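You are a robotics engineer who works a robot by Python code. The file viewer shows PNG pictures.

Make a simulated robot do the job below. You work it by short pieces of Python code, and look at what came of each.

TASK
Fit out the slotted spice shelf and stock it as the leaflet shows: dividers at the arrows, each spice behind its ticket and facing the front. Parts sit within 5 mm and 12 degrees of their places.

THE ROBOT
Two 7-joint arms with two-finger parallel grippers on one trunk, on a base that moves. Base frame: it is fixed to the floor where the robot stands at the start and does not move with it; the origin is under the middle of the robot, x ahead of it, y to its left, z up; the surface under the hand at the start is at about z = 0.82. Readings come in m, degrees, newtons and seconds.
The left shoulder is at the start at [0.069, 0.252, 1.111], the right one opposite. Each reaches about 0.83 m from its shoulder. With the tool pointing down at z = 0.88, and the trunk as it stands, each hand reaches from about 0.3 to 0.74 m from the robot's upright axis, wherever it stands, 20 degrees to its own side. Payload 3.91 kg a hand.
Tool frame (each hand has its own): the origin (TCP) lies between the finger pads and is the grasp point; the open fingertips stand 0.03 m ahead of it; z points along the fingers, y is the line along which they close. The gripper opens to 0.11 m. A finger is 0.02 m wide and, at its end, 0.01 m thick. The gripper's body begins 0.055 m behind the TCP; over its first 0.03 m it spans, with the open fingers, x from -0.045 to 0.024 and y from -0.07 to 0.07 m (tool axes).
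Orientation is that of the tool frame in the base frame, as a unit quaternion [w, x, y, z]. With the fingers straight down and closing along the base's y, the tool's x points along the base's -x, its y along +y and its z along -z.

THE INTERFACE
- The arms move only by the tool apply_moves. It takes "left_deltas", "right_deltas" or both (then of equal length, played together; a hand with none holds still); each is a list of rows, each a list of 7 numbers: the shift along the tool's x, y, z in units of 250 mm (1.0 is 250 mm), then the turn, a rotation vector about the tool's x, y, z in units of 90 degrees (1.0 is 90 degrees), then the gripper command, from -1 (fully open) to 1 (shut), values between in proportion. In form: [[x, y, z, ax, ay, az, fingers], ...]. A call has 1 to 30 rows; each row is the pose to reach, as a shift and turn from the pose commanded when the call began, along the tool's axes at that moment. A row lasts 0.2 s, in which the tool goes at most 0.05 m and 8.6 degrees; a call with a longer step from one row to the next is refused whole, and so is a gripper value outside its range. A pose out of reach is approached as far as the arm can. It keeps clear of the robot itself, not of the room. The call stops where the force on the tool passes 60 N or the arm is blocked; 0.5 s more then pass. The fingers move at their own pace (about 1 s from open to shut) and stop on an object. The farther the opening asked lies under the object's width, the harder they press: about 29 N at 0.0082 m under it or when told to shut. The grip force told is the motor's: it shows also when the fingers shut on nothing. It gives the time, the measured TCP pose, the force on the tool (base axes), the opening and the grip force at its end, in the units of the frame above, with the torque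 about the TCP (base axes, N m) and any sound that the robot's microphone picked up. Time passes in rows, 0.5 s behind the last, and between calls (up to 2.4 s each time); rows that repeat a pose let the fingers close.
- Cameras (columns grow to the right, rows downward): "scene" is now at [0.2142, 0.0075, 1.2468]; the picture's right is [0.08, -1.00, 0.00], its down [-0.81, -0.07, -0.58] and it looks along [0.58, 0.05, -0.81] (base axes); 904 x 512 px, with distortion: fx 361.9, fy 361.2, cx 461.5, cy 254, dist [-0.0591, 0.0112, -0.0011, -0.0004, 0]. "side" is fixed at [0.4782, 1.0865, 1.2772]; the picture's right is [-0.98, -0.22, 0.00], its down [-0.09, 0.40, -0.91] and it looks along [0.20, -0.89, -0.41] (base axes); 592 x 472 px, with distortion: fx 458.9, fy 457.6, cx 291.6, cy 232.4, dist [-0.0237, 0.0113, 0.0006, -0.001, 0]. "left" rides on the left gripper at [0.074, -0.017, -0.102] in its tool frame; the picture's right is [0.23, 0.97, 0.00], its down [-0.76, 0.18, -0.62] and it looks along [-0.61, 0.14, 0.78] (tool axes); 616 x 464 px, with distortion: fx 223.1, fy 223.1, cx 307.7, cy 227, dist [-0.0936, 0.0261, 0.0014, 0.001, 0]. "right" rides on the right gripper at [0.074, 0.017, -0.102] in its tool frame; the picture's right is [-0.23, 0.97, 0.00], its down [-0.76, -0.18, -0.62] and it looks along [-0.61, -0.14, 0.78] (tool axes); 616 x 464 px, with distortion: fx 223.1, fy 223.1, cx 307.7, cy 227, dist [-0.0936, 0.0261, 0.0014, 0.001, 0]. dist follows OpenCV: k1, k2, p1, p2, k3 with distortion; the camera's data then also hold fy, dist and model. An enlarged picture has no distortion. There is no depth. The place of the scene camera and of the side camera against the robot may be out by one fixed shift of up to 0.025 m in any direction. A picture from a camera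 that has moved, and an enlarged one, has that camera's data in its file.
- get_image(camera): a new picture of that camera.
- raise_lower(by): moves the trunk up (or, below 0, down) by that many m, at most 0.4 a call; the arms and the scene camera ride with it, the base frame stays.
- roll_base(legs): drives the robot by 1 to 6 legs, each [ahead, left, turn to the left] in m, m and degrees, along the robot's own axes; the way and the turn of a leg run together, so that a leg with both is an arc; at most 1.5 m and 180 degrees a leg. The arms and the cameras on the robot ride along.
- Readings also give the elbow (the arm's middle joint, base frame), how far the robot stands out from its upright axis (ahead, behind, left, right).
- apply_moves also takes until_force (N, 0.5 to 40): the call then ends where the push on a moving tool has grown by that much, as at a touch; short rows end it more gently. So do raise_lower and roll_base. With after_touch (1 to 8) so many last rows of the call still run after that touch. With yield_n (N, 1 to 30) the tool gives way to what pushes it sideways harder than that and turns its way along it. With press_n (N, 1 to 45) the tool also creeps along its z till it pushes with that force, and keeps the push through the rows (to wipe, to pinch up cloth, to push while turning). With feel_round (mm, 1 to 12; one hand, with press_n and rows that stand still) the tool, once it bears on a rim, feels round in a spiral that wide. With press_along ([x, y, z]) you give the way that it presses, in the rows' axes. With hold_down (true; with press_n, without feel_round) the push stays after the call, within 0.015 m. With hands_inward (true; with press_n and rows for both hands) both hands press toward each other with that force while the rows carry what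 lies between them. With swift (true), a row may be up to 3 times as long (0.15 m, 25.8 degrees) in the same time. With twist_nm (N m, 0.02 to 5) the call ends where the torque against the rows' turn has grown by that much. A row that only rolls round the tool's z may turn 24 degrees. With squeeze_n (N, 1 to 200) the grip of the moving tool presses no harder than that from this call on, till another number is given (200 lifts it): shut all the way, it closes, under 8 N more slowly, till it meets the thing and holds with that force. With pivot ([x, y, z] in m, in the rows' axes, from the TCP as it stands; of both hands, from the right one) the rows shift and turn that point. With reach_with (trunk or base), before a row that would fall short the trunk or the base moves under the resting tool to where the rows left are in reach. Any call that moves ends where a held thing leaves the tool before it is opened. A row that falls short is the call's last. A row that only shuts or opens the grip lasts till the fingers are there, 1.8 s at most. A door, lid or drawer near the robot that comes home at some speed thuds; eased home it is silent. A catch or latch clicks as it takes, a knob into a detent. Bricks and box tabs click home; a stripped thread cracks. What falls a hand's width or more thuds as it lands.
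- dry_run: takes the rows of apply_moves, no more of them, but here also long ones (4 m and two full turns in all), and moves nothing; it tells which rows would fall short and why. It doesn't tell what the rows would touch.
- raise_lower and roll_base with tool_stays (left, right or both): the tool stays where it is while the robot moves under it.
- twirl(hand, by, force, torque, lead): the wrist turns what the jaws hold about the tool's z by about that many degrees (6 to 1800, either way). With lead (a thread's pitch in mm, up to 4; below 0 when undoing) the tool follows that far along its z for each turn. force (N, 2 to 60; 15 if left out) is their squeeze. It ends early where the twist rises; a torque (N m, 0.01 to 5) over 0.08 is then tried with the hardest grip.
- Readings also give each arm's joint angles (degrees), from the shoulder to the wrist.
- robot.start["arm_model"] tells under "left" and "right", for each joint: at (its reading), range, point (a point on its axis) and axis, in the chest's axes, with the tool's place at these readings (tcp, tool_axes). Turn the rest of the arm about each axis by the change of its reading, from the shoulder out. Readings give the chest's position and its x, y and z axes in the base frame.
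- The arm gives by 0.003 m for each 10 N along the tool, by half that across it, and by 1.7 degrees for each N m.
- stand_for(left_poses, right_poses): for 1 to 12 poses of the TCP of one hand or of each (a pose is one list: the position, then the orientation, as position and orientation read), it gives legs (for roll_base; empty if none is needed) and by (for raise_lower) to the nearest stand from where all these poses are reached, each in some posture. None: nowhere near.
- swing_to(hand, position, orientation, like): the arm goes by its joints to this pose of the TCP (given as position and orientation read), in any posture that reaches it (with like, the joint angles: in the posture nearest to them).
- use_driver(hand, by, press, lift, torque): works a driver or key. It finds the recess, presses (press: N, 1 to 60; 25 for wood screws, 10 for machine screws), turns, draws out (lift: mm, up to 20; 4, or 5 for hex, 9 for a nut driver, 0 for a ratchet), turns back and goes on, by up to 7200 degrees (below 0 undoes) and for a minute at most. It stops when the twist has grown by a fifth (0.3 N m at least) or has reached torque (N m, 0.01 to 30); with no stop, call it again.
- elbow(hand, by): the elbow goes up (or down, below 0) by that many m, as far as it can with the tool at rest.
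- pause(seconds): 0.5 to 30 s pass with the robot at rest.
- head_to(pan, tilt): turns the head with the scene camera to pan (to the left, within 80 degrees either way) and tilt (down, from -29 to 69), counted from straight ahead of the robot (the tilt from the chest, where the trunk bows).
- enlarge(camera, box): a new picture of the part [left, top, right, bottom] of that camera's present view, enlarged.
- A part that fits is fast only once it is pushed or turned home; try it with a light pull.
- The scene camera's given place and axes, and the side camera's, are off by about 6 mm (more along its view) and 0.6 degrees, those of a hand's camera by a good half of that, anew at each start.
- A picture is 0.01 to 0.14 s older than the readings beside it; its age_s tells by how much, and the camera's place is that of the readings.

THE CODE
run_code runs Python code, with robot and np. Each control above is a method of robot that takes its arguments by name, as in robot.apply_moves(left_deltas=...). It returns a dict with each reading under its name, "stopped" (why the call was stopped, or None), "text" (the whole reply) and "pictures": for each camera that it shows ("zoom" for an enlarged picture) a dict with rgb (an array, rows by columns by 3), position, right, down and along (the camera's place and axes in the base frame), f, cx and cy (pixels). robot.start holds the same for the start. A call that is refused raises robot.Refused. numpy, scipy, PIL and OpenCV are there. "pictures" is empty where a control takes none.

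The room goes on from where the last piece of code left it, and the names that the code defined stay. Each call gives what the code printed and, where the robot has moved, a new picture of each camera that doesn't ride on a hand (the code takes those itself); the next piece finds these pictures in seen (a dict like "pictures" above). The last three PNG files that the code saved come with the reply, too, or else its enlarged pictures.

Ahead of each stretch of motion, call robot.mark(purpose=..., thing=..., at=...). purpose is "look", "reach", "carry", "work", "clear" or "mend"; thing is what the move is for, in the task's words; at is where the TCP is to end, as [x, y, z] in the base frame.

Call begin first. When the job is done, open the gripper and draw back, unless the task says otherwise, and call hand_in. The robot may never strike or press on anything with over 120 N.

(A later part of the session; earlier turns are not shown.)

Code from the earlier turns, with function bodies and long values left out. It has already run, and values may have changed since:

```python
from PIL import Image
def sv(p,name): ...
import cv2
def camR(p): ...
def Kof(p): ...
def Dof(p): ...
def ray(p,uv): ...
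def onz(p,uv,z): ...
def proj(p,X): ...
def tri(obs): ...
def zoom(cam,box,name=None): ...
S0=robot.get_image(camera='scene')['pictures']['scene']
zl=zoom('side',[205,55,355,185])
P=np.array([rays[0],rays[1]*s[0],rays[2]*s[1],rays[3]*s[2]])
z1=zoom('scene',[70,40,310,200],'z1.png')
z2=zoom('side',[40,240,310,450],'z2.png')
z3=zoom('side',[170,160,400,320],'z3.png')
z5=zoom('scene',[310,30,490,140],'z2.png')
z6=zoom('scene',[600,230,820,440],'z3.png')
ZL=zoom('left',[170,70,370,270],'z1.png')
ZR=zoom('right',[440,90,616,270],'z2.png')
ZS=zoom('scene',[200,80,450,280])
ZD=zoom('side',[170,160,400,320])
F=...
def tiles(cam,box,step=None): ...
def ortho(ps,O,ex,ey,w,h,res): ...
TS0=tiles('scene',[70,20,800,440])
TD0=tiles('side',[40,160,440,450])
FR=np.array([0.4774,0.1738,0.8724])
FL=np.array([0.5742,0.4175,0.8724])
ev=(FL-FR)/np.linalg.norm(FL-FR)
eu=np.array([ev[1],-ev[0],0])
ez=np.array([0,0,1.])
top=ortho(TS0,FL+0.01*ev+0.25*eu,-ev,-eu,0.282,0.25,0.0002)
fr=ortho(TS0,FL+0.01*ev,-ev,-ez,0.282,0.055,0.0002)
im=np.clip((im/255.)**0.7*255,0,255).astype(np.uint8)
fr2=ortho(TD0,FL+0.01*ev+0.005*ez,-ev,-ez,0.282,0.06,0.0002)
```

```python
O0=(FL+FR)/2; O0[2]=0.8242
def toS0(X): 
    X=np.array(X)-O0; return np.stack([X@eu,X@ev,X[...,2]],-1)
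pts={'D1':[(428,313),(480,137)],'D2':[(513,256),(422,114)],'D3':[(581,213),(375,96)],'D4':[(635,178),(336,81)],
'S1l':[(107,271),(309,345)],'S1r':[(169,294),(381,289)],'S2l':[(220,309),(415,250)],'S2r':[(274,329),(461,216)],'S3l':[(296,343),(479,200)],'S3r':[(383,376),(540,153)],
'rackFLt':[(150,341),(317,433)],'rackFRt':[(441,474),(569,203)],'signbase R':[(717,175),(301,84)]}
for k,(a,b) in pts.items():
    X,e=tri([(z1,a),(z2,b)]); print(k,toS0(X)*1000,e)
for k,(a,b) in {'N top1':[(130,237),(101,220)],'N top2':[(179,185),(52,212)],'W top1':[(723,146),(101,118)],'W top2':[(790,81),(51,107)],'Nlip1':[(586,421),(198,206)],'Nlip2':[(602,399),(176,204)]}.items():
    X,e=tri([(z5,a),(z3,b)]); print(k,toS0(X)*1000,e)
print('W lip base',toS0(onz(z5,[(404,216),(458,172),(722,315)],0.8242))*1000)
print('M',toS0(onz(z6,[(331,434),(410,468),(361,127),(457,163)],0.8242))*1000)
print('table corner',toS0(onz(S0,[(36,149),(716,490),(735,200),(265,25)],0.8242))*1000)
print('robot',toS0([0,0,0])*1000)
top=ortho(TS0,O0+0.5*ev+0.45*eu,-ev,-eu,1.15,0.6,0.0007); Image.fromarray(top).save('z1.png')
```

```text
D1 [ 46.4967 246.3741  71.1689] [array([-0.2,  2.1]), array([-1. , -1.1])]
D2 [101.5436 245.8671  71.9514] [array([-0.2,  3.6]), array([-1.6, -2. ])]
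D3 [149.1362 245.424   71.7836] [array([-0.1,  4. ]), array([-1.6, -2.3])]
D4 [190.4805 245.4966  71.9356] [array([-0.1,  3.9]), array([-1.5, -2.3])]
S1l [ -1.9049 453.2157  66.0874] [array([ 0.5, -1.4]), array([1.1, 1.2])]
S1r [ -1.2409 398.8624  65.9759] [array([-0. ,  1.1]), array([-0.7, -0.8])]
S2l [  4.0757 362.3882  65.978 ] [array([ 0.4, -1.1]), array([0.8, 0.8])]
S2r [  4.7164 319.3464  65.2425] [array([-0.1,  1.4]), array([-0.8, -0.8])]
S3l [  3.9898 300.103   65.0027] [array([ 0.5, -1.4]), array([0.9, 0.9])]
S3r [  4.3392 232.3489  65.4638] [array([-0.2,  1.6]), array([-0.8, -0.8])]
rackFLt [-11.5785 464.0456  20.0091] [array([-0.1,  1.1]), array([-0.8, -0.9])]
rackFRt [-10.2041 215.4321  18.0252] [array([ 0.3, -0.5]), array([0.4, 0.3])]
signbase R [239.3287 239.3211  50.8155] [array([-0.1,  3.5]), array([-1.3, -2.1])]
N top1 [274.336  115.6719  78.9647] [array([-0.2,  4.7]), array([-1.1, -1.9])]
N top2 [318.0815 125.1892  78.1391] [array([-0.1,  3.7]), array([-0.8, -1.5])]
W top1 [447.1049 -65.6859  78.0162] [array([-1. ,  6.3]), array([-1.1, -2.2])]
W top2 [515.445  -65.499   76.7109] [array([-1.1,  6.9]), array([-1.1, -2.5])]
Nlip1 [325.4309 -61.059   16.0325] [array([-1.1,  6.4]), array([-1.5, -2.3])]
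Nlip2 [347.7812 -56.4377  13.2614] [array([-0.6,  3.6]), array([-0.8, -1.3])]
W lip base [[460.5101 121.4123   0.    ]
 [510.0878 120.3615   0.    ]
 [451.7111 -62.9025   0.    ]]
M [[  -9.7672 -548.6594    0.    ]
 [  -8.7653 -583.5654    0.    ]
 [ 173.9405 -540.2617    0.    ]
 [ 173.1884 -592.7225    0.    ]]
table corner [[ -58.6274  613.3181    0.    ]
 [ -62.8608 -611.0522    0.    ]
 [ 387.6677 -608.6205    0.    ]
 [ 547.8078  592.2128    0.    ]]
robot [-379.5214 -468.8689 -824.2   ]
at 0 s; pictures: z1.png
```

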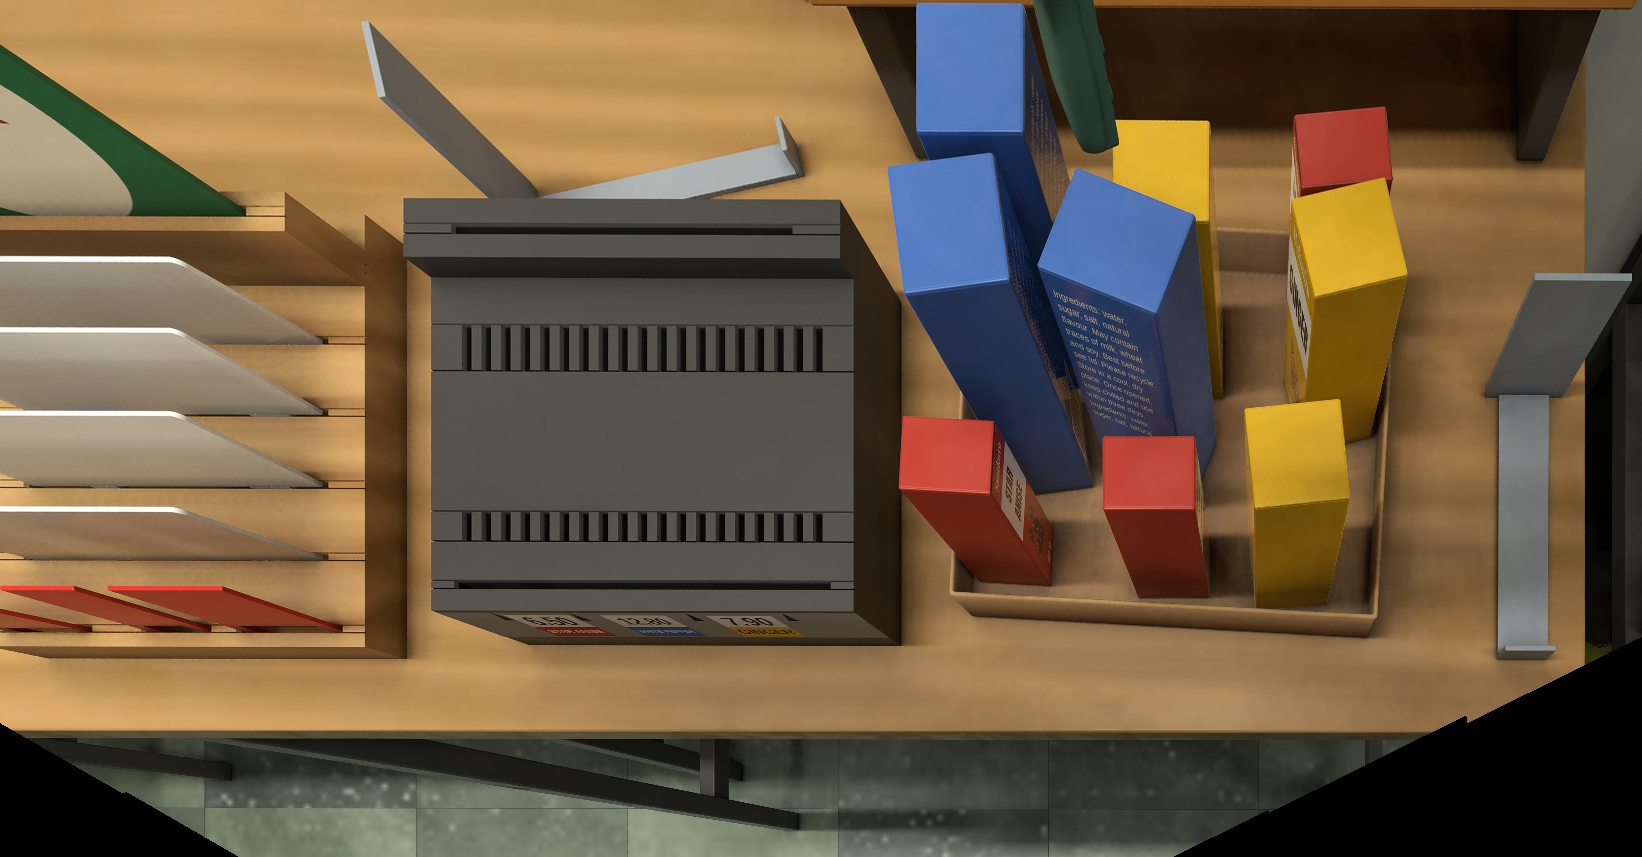

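```python
za=zoom('side',[330,150,592,472],'z1.png')
zb=zoom('scene',[420,0,560,130],'z2.png')
zc=zoom('side',[180,130,300,250],'z3.png')
from scipy.spatial.transform import Rotation as Rot
SH0=np.array([0,-0.014,-0.004])
O=O0+SH0
def W(u,v,z): return O+(u*eu+v*ev+z*ez)/1000
TH=np.degrees(np.arctan2(eu[1],eu[0]))
RD=np.array([[-1,0,0],[0,1,0],[0,0,-1.]])
def Rt(yaw): return Rot.from_euler('z',TH+yaw,degrees=True).as_matrix()@RD
def quat(R): 
    q=Rot.from_matrix(R).as_quat(); return [q[3],q[0],q[1],q[2]]
def pose(u,v,z,yaw): return list(W(u,v,z))+quat(Rt(yaw))
lp=[pose(46,335,85,-90),pose(190,335,85,-90),pose(110,-84,125,0),pose(481,-65,85,0),pose(0,426,80,-90),pose(239,339,250,-90)]
rp=[pose(174,-566,85,90),pose(170,72,150,0),pose(40,-220,100,90)]
for a in (dict(left_poses=lp),dict(left_poses=lp,right_poses=rp),dict(left_poses=lp[:3]+lp[4:],right_poses=rp)):
    try:
        r=robot.stand_for(**a); print(r['text'] if r else r)
    except Exception as e: print(e)
```

```text
legs: [[0.3, 0.225, 0.0], [0.0, 0.0, -30.0]]
by: 0.0
legs: None
by: None
legs: [[0.3, 0.225, 0.0], [0.0, 0.0, -15.0]]
by: 0.1
at 0 s; pictures: scene, side, z1.png, z2.png, z3.png
```

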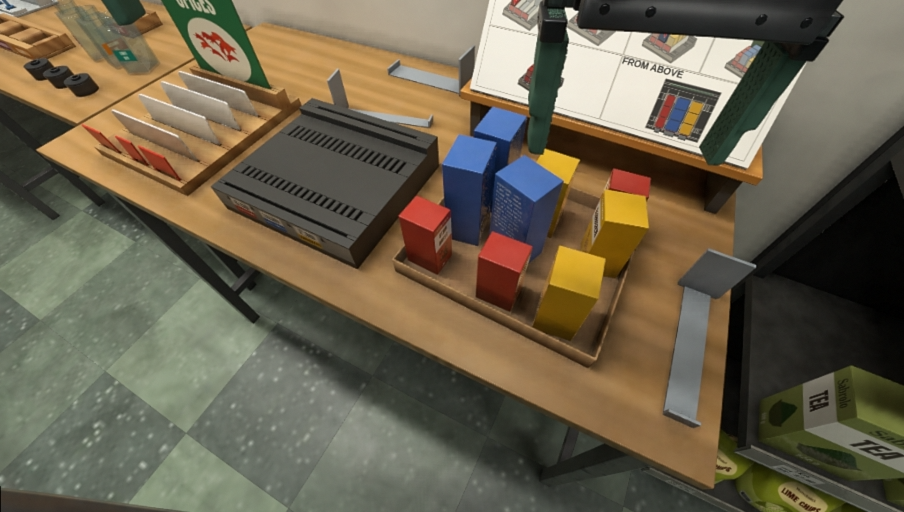

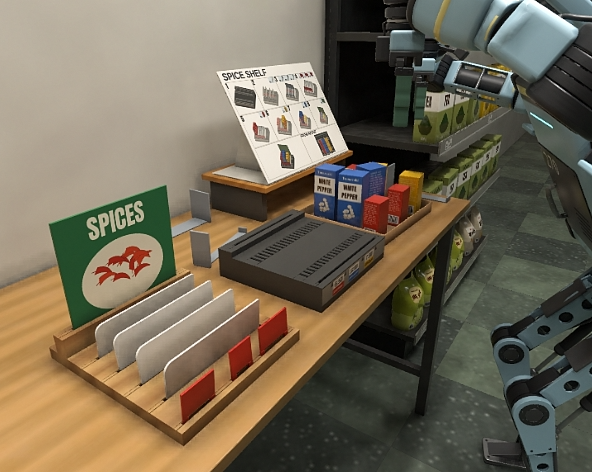

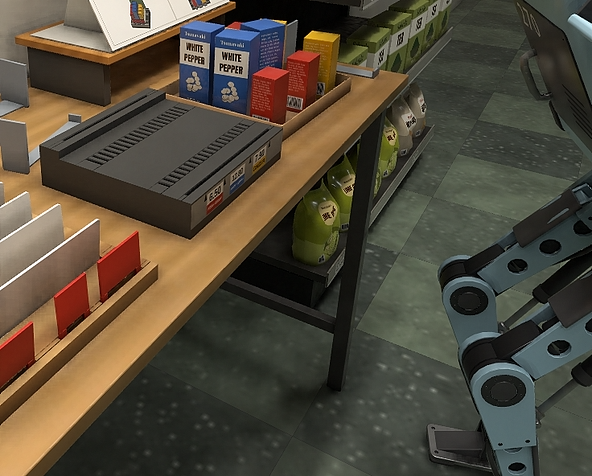

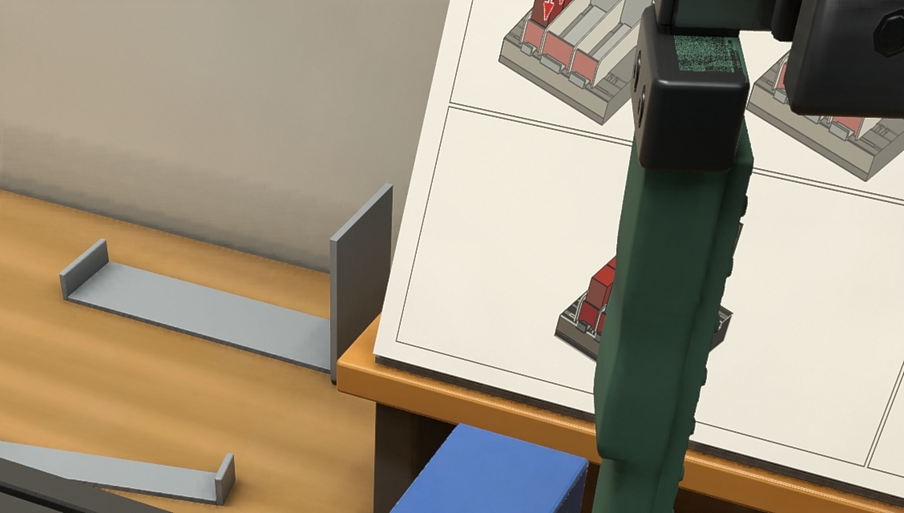

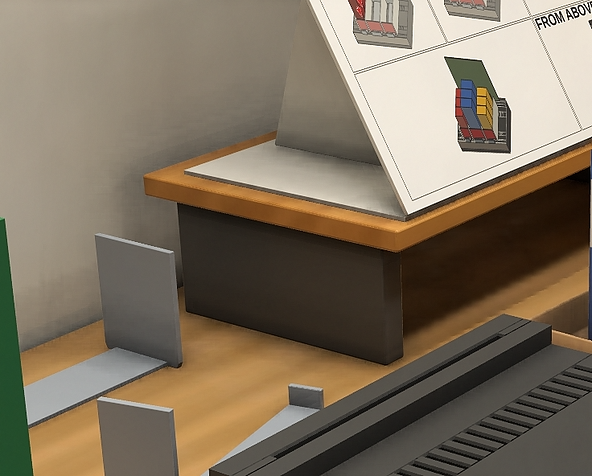

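```python
Xb,e=tri([(zb,(374,353)),(zl,(254,472))]); print('leaf BL',toS0(Xb)*1000,e)
sc=np.linalg.norm(Xb-zl['position'])/np.linalg.norm(P[3])
print('leaf',toS0(zl['position']+P*sc)*1000)
X,e=tri([(zb,(337,361)),(zc,(395,233))]); print('riser FL',toS0(X)*1000,e)
print('riser BL',toS0(onz(zc,[(144,175)],X[2]))*1000)
print('table back',toS0(onz(zc,[(20,348),(100,320)],0.8242))*1000)
def ony(p,uv,y):
    d=ray(p,uv); o=np.array(p['position']); return o+d*((y-o[1])/d[:,1])[:,None]
print('knee L',ony(za,[(460,375)],0.12),'knee R',ony(za,[(440,280)],-0.10),'foot',onz(za,[(430,460),(428,428)],0.01),'belly',ony(za,[(520,55),(555,125)],0.03))
print('leg',toS0(onz(za,[(335,390)],0.0))*1000)
AM=robot.start['arm_model']
def fk(side,q):
    m=AM[side]; T=np.eye(4); pts=[];axs=[]
    for i in range(7):
        a=np.array(m['axis'][i]);a=a/np.linalg.norm(a);p=np.array(m['point'][i])
        pts.append(T[:3,:3]@p+T[:3,3]);axs.append(T[:3,:3]@a)
        R=Rot.from_rotvec(a*np.radians(q[i]-m['at'][i])).as_matrix()
        M=np.eye(4);M[:3,:3]=R;M[:3,3]=p-R@p;T=T@M
    return T[:3,:3]@np.array(m['tcp'])+T[:3,3], T[:3,:3]@np.array(m['tool_axes']).T, np.array(pts),np.array(axs)
st=robot.start
C=np.array(st['chest axes']).T; cp=np.array(st['chest position'])
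for s in ('left','right'):
    p,R,pt,ax=fk(s,st[s+'_joint angles']); print(C@p+cp,C@R,(pt@C.T+cp),sep='\n')
```

```text
leaf BL [ 322.6631 -147.5561  103.1226] [array([-0.8,  4.2]), array([-1.1, -2.1])]
leaf [[ 469.3691 -143.774   360.1889]
 [ 468.817  -563.6937  359.9725]
 [ 321.2631 -567.5509  101.499 ]
 [ 321.8152 -147.6312  101.7155]]
riser FL [ 320.803  -130.6036   95.8952] [array([-0.8,  4.7]), array([-1.4, -2.6])]
riser BL [[ 532.8344 -129.3714   95.8952]]
table back [[552.994  -23.6098   0.    ]
 [546.4435 -89.8929   0.    ]]
knee L [[0.144  0.12   0.4154]] knee R [[ 0.1463 -0.1     0.4504]] foot [[ 0.0999 -0.0569  0.01  ]
 [ 0.0909 -0.1457  0.01  ]] belly [[0.1402 0.03   0.9607]
 [0.068  0.03   0.8527]]
leg [[ -22.7791 -570.3161 -824.2   ]]
[0.4673 0.3021 1.1727]
[[-0.9999 -0.0017 -0.0008]
 [-0.0017  1.      0.0004]
 [ 0.0008  0.0004 -0.9999]]
[[0.0693 0.183  1.1104]
 [0.0693 0.253  1.1104]
 [0.1242 0.331  1.1398]
 [0.2715 0.4945 1.222 ]
 [0.3467 0.4474 1.2739]
 [0.4675 0.302  1.3628]
 [0.4674 0.3021 1.3077]]
[ 0.4197 -0.1046  1.1145]
[[-1.      0.0011  0.0003]
 [ 0.0011  1.     -0.001 ]
 [-0.0003 -0.0009 -1.    ]]
[[ 0.0693 -0.181   1.1104]
 [ 0.0693 -0.251   1.1104]
 [ 0.1576 -0.2959  1.1227]
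 [ 0.374  -0.3764  1.166 ]
 [ 0.4079 -0.2931  1.2157]
 [ 0.4197 -0.1044  1.3045]
 [ 0.4197 -0.1044  1.2495]]
at 0 s; pictures: none, as the robot has not moved
```

```python
import time
def emu(ps,su,sv_,hd):
    B=W(su,sv_,0);B[2]=0; Rb=Rot.from_euler('z',TH+hd,degrees=True)
    out=[]
    for p in ps:
        x=Rb.inv().apply(np.array(p[:3])-B); q=Rb.inv()*Rot.from_quat([p[4],p[5],p[6],p[3]])
        out.append(list(x)+quat(q.as_matrix()))
    return out
def ok(side,ps,su,sv_,hd):
    r=robot.stand_for(**{side+'_poses':emu(ps,su,sv_,hd)})
    return (r['legs'],r['by'])
LP={'div':[pose(46,335,80,90),pose(190,335,130,90),pose(110,-84,110,180),pose(110,96,160,180)],
'W':[pose(481,-65,85,0),pose(481,-65,170,0)],'N':[pose(296,120,85,192),pose(180,72,130,90)],
'stop':[pose(0,426,75,90),pose(15,-54,110,90),pose(15,-54,170,90),pose(15,12,170,90)],'sign':[pose(239,339,300,90),pose(222,0,320,90)]}
RP={'M':[pose(174,-566,85,-90),pose(180,-54,200,-90)],'box':[pose(40,-220,100,-90),pose(40,-220,220,90),pose(45,72,220,0),pose(150,72,220,0),pose(45,12,290,0)]}
t=time.time()
for stand in [(-330,0,0),(-280,0,0),(-280,0,-15)]:
    print(stand)
    for k,v in LP.items(): print('  L',k,ok('left',v,*stand))
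    for k,v in RP.items(): print('  R',k,ok('right',v,*stand))
print(time.time()-t)
```

```text
(-330, 0, 0)
  L div ([[0.0, 0.0, -15.0]], 0.0)
  L W ([[0.225, 0.075, 0.0], [0.0, 0.0, -30.0]], 0.0)
  L N ([[0.075, 0.0, 0.0]], 0.0)
  L stop ([], 0.1)
  L sign ([[0.075, 0.0, 0.0]], 0.0)
  R M ([[0.075, 0.0, 0.0]], 0.0)
  R box ([[0.0, 0.075, 0.0]], 0.0)
(-280, 0, 0)
  L div ([], 0.1)
  L W ([[0.3, 0.075, 0.0], [0.0, 0.0, -15.0]], 0.0)
  L N ([], -0.1)
  L stop ([], 0.0)
  L sign ([[0.0, 0.0, -15.0]], 0.0)
  R M ([], 0.0)
  R box ([], 0.1)
(-280, 0, -15)
  L div ([], 0.1)
  L W ([[0.225, 0.075, 0.0]], 0.0)
  L N ([], 0.0)
  L stop ([], 0.1)
  L sign ([], 0.0)
  R M ([[0.075, 0.0, 0.0]], 0.0)
  R box ([[0.0, 0.075, 0.0]], 0.1)
4.222086668014526
at 0 s; pictures: scene, side
```

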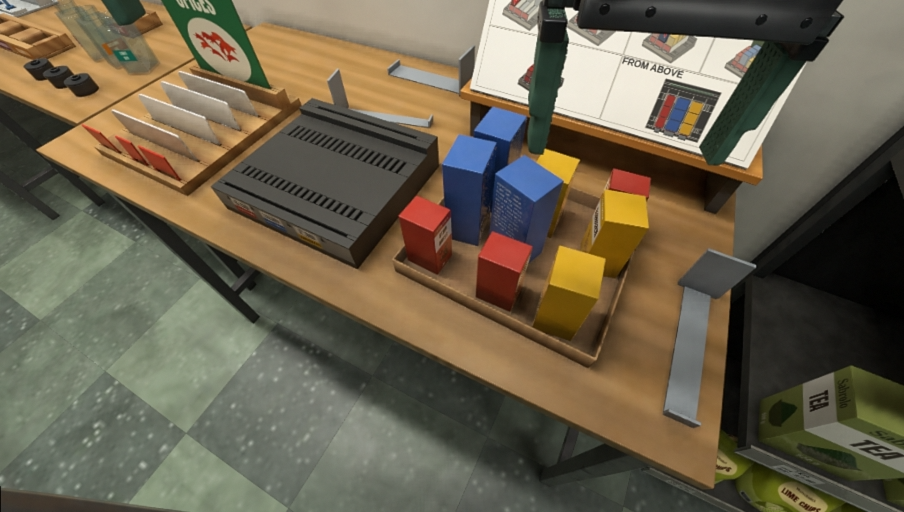

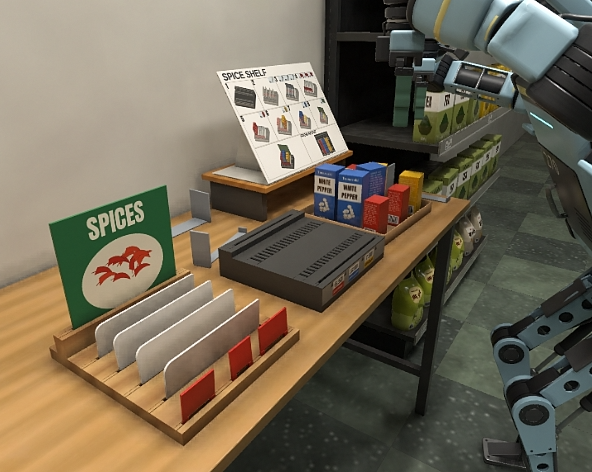

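```python
SZ={'scene':(904,512),'side':(592,472),'left':(616,464),'right':(616,464)}
VIEWS={}
def hires(cam,box=None,k=5.0,name=None):
    Wd,Hd=SZ[cam]
    if box is None: box=[0,0,Wd,Hd]
    box=[max(0,box[0]),max(0,box[1]),min(Wd,box[2]),min(Hd,box[3])]
    w,h=Wd/k,Hd/k
    nx=max(1,int(np.ceil((box[2]-box[0]-w)/(w*0.82)))+1); ny=max(1,int(np.ceil((box[3]-box[1]-h)/(h*0.82)))+1)
    xs=np.linspace(min(box[0],Wd-w),max(min(box[0],Wd-w),box[2]-w),nx); ys=np.linspace(min(box[1],Hd-h),max(min(box[1],Hd-h),box[3]-h),ny)
    ts=[zoom(cam,[int(x),int(y),int(min(Wd,x+w)),int(min(Hd,y+h))]) for x in xs for y in ys]
    f={'scene':361.9,'side':458.9,'left':223.1,'right':223.1}[cam]*k
    ex=np.array([[(-t['cx'])/t['f'],(-t['cy'])/t['f'],(t['rgb'].shape[1]-1-t['cx'])/t['f'],(t['rgb'].shape[0]-1-t['cy'])/t['f']] for t in ts])
    x0,y0,x1,y1=ex[:,0].min(),ex[:,1].min(),ex[:,2].max(),ex[:,3].max()
    Wn,Hn=int((x1-x0)*f),int((y1-y0)*f); cx,cy=-x0*f,-y0*f
    acc=np.zeros((Hn,Wn,3),np.float32);cnt=np.zeros((Hn,Wn),np.float32)
    for t in ts:
        s=f/t['f']; M=np.array([[s,0,cx-s*t['cx']],[0,s,cy-s*t['cy']]])
        hh,ww=t['rgb'].shape[:2]
        wt=np.outer(np.clip(np.minimum(np.arange(hh)-1,hh-2-np.arange(hh))/20,0,1),np.clip(np.minimum(np.arange(ww)-1,ww-2-np.arange(ww))/20,0,1)).astype(np.float32)
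        wt=cv2.warpAffine(wt,M,(Wn,Hn)); acc+=cv2.warpAffine(t['rgb'],M,(Wn,Hn),flags=cv2.INTER_CUBIC)*wt[...,None]; cnt+=wt
    p={k_:np.array(ts[0][k_]) for k_ in ('position','right','down','along')}
    p.update(rgb=np.clip(acc/np.maximum(cnt,1e-6)[...,None],0,255).astype(np.uint8),f=f,cx=cx,cy=cy,cam=cam,valid=cnt>0.05)
    p['spread']=np.ptp(np.array([t['position'] for t in ts]),axis=0)
    if name: VIEWS[name]=p
    return p
t=time.time()
hires('scene',[20,0,820,500],5,'S0'); hires('side',[30,50,480,460],5.5,'D0'); hires('left',[0,0,480,300],4,'L0'); hires('right',[140,20,616,300],4,'R0')
print(time.time()-t,[(k,v['rgb'].shape,v['spread']) for k,v in VIEWS.items()])
sv(VIEWS['L0'],'z1.png'); sv(VIEWS['R0'],'z2.png')
```

```text
72.22403454780579 [('S0', (2709, 4339, 3), array([0., 0., 0.])), ('D0', (2283, 2495, 3), array([0., 0., 0.])), ('L0', (1322, 2115, 3), array([0., 0., 0.])), ('R0', (1230, 2092, 3), array([0., 0., 0.]))]
at 0 s; pictures: none, as the robot has not moved
```

View /workdir/runs/start0/z2.png

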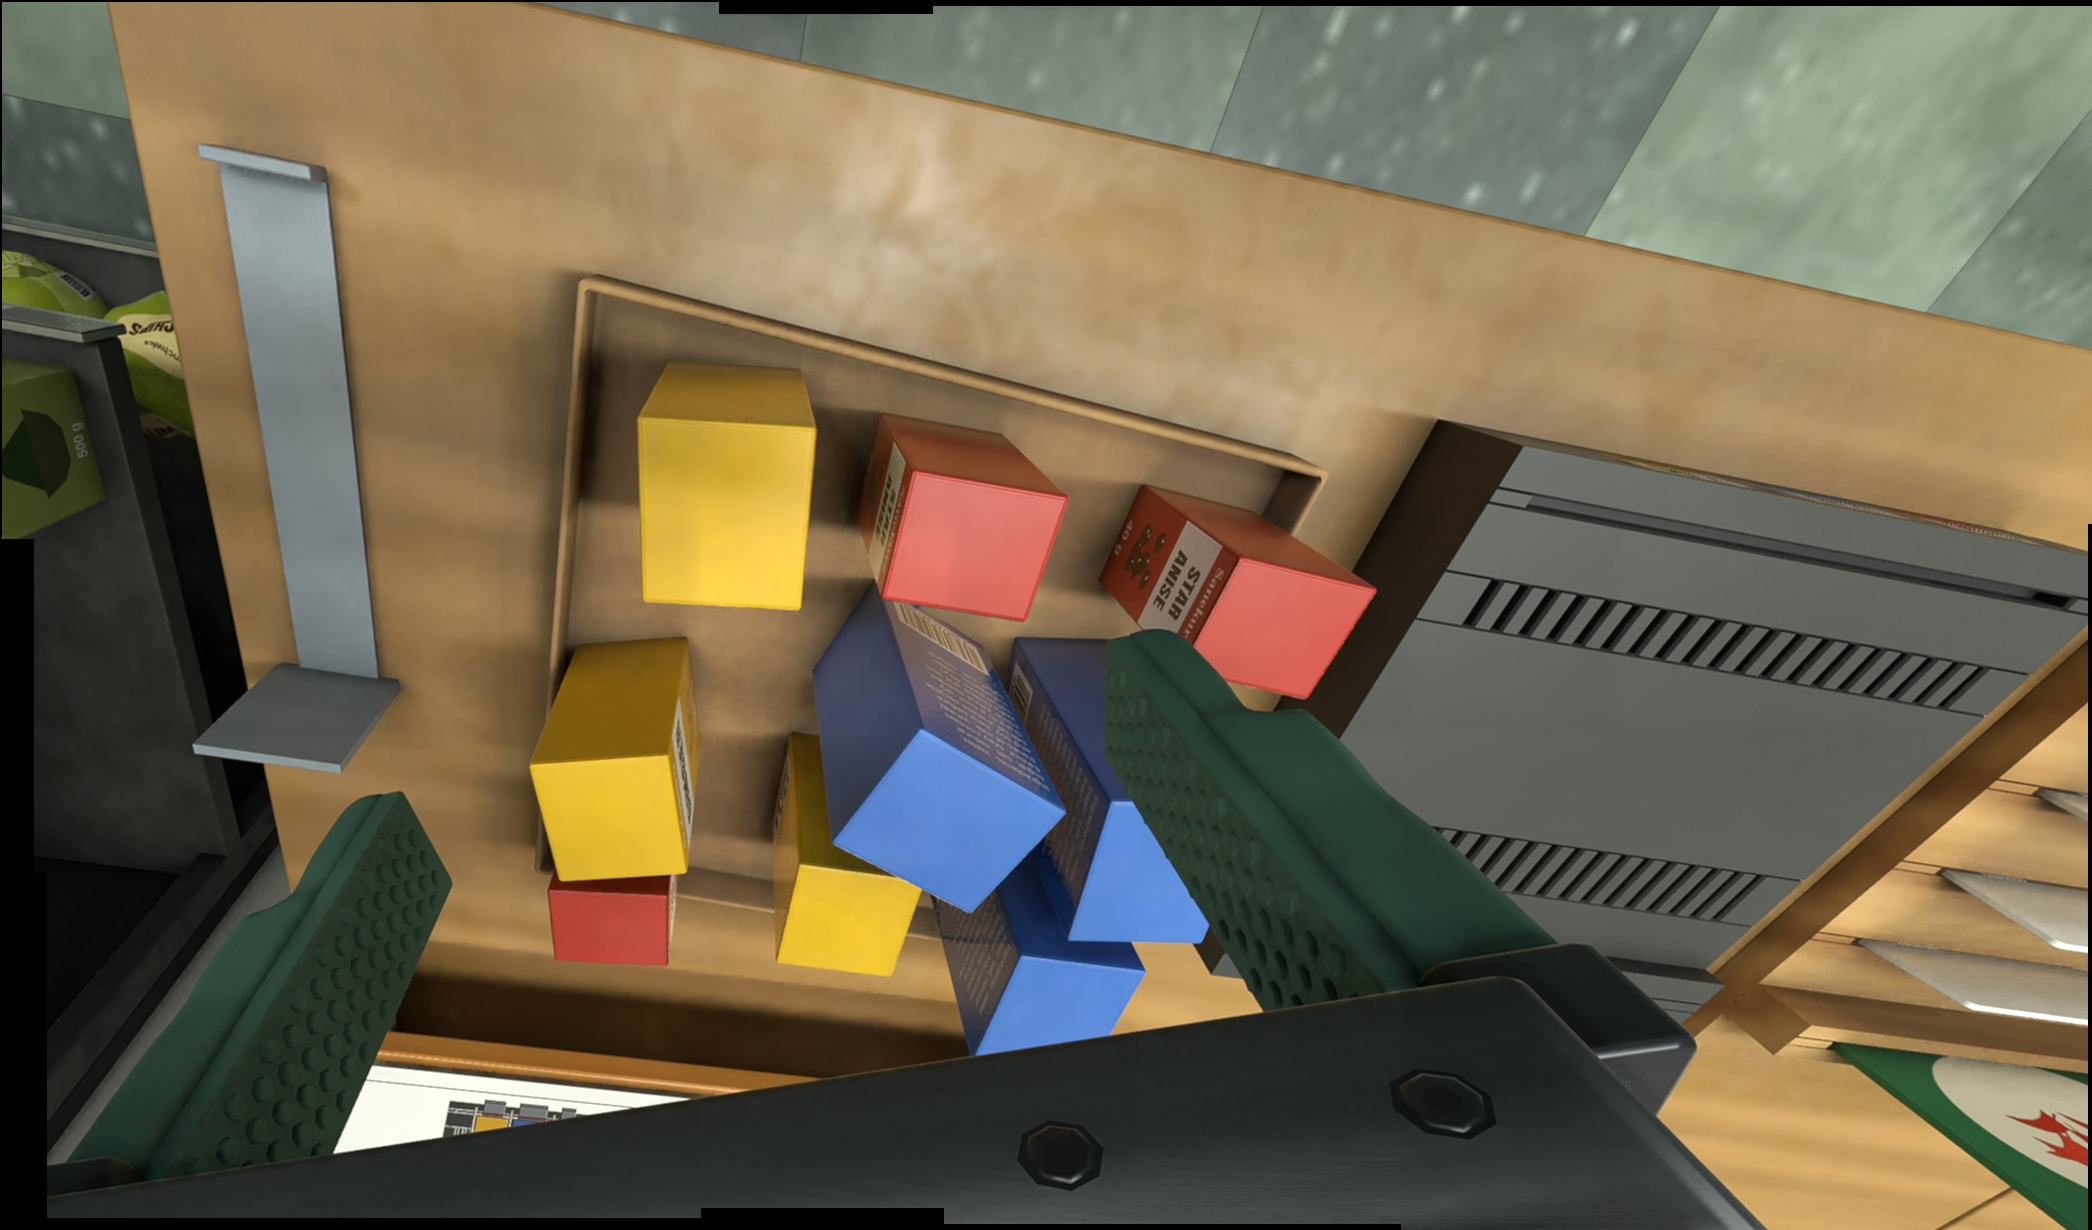

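```python
def crop(p,box,name=None,scale=1.0,gamma=1.0):
    x0,y0,x1,y1=[int(b) for b in box]; x0=max(0,x0);y0=max(0,y0)
    q=dict(p); im=p['rgb'][y0:y1,x0:x1]
    q['cx']=p['cx']-x0;q['cy']=p['cy']-y0
    if scale!=1.0:
        im=cv2.resize(im,None,fx=scale,fy=scale,interpolation=cv2.INTER_AREA if scale<1 else cv2.INTER_CUBIC)
        q['f']=p['f']*scale;q['cx']=(q['cx']+0.5)*scale-0.5;q['cy']=(q['cy']+0.5)*scale-0.5
    if gamma!=1.0: im=(255*(im/255.)**gamma).astype(np.uint8)
    q['rgb']=im; q.pop('valid',None)
    if name: sv(q,name)
    return q
def around(p,X,m=30):
    uv=proj(p,X); return [uv[:,0].min()-m,uv[:,1].min()-m,uv[:,0].max()+m,uv[:,1].max()+m]
bx=[W(u,v,z) for u in (-10,250) for v in (-160,-480) for z in (0,130)]
cS=crop(VIEWS['S0'],around(VIEWS['S0'],bx),'a1.png',gamma=0.8)
cR=crop(VIEWS['R0'],around(VIEWS['R0'],bx),'a2.png',gamma=0.8)
cD=crop(VIEWS['D0'],around(VIEWS['D0'],bx),'a3.png',gamma=0.8,scale=1.5)
```

```text
at 0 s; pictures: a1.png, a2.png, a3.png
```

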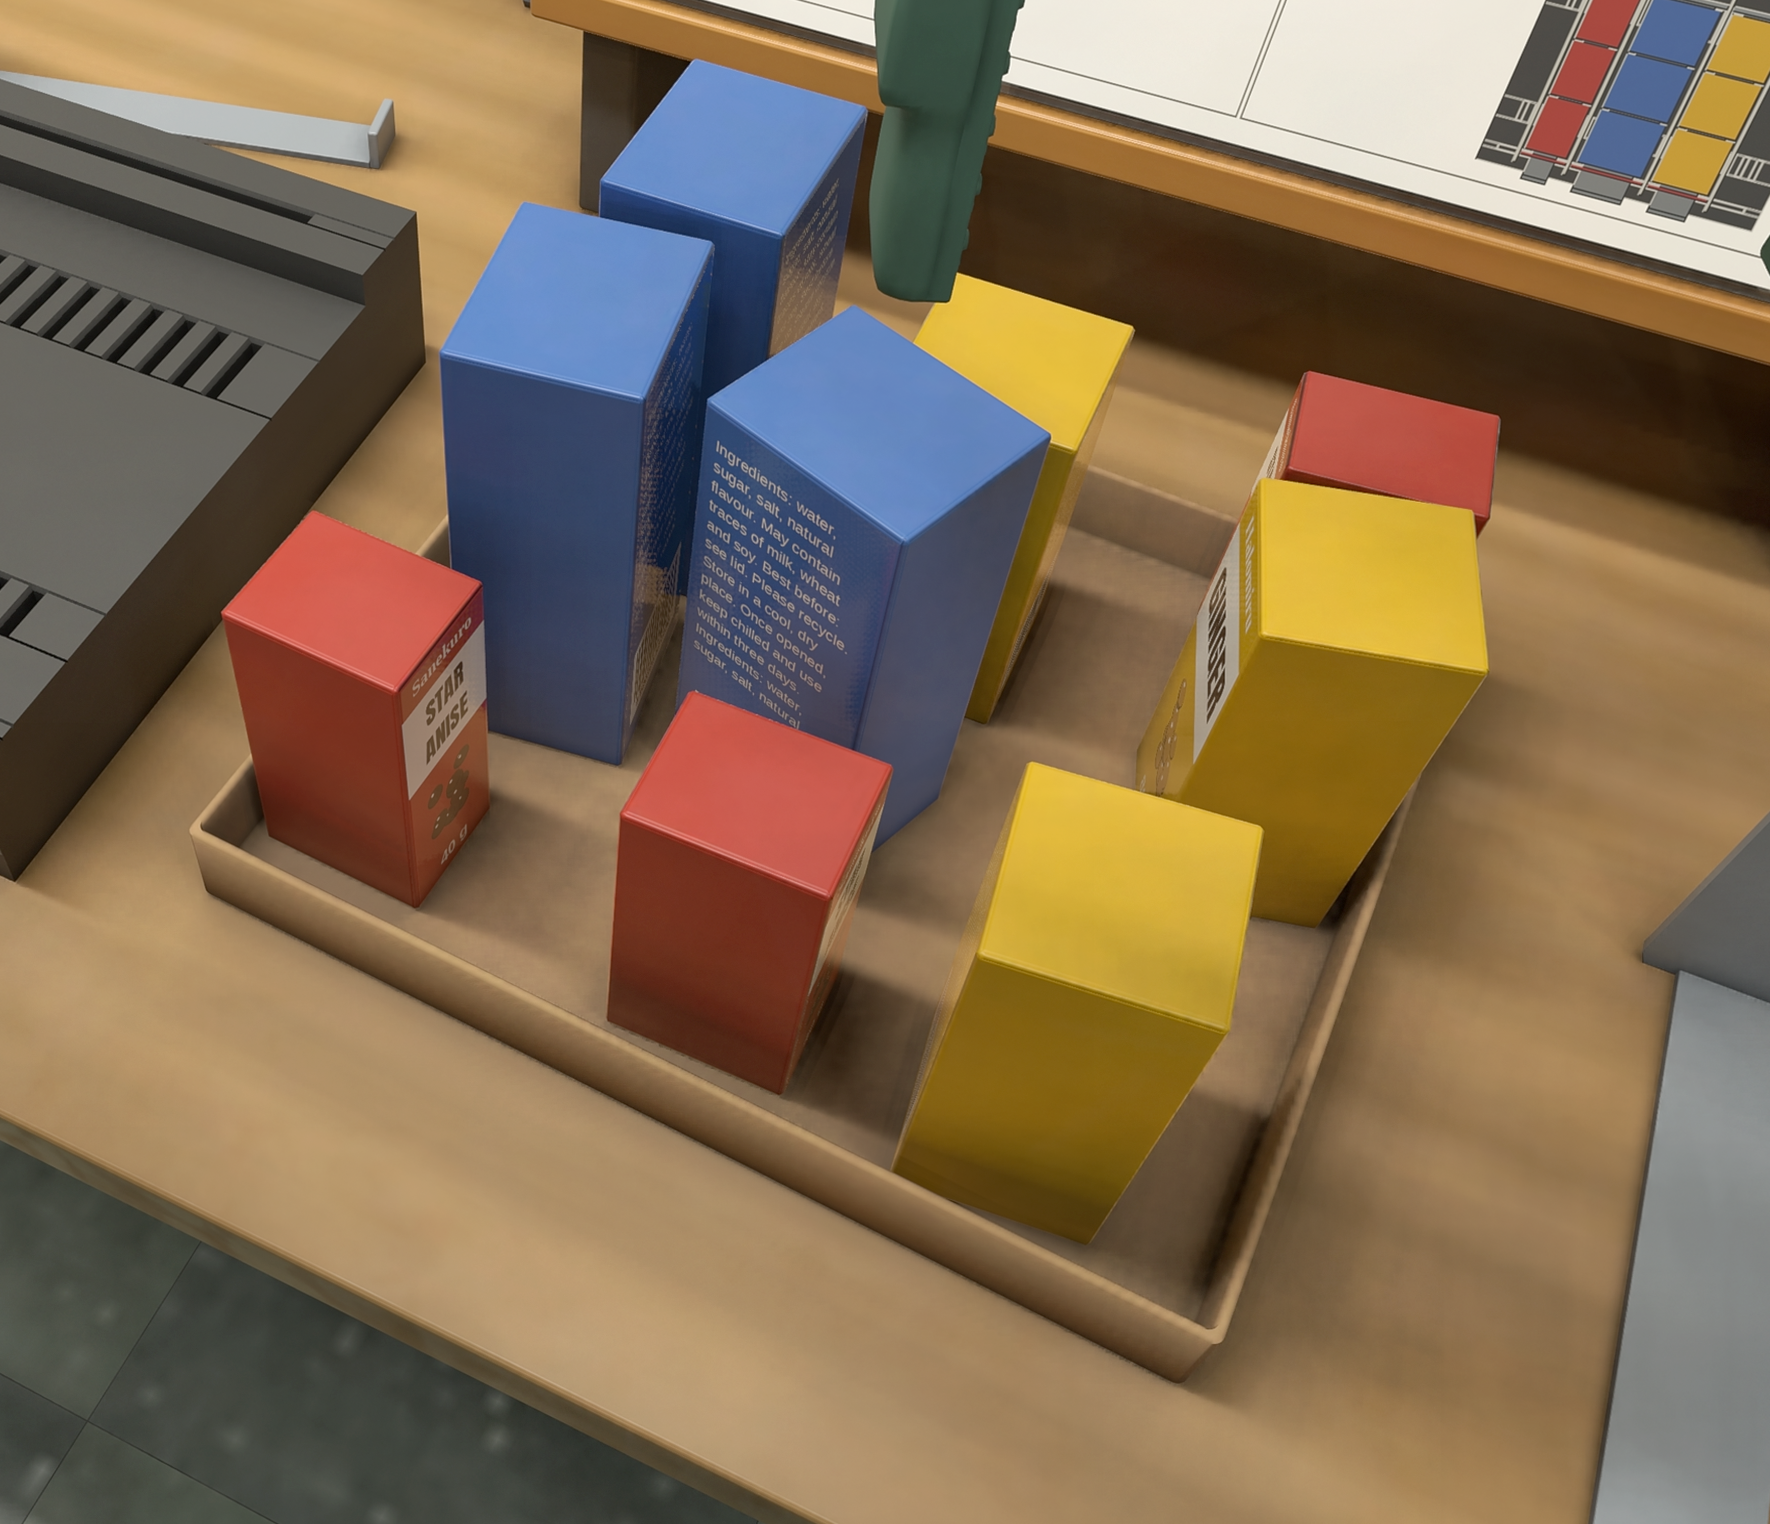

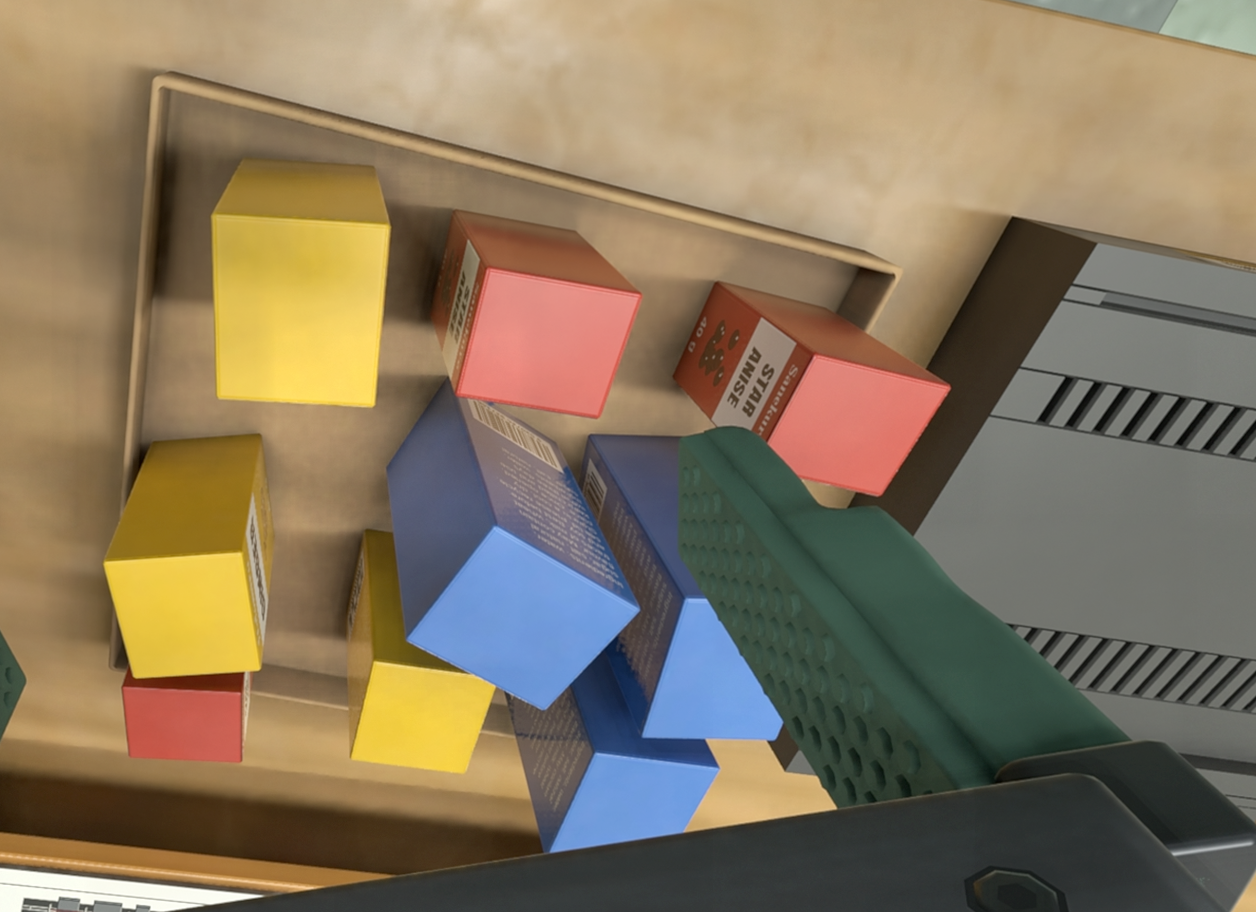

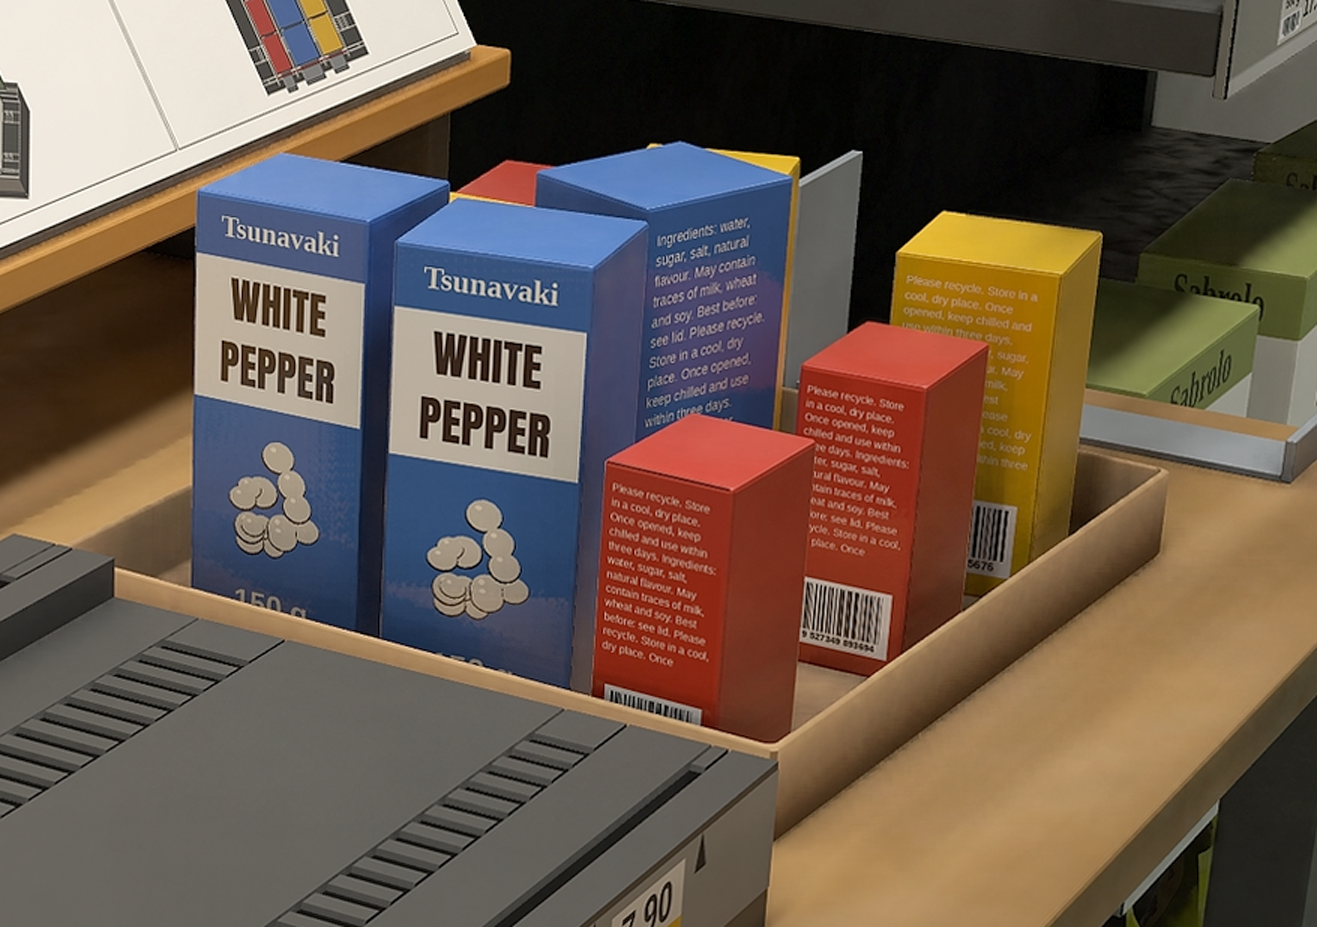

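```python
def W0(u,v,z): return O0+(u*eu+v*ev+z*ez)/1000
c1=crop(VIEWS['S0'],around(VIEWS['S0'],[W0(0,-135,48),W0(65,-135,48),W0(0,-60,48),W0(65,-60,48)]),'a1.png',scale=3,gamma=0.6)
c2=crop(VIEWS['D0'],around(VIEWS['D0'],[W0(u,v,z) for u in (-12,250) for v in (215,465) for z in (0,80)]+[W0(240,440,230),W0(240,240,230)]),'a2.png',gamma=0.9)
sv(VIEWS['L0'],'a3.png')
```

```text
at 0 s; pictures: a1.png, a2.png
```

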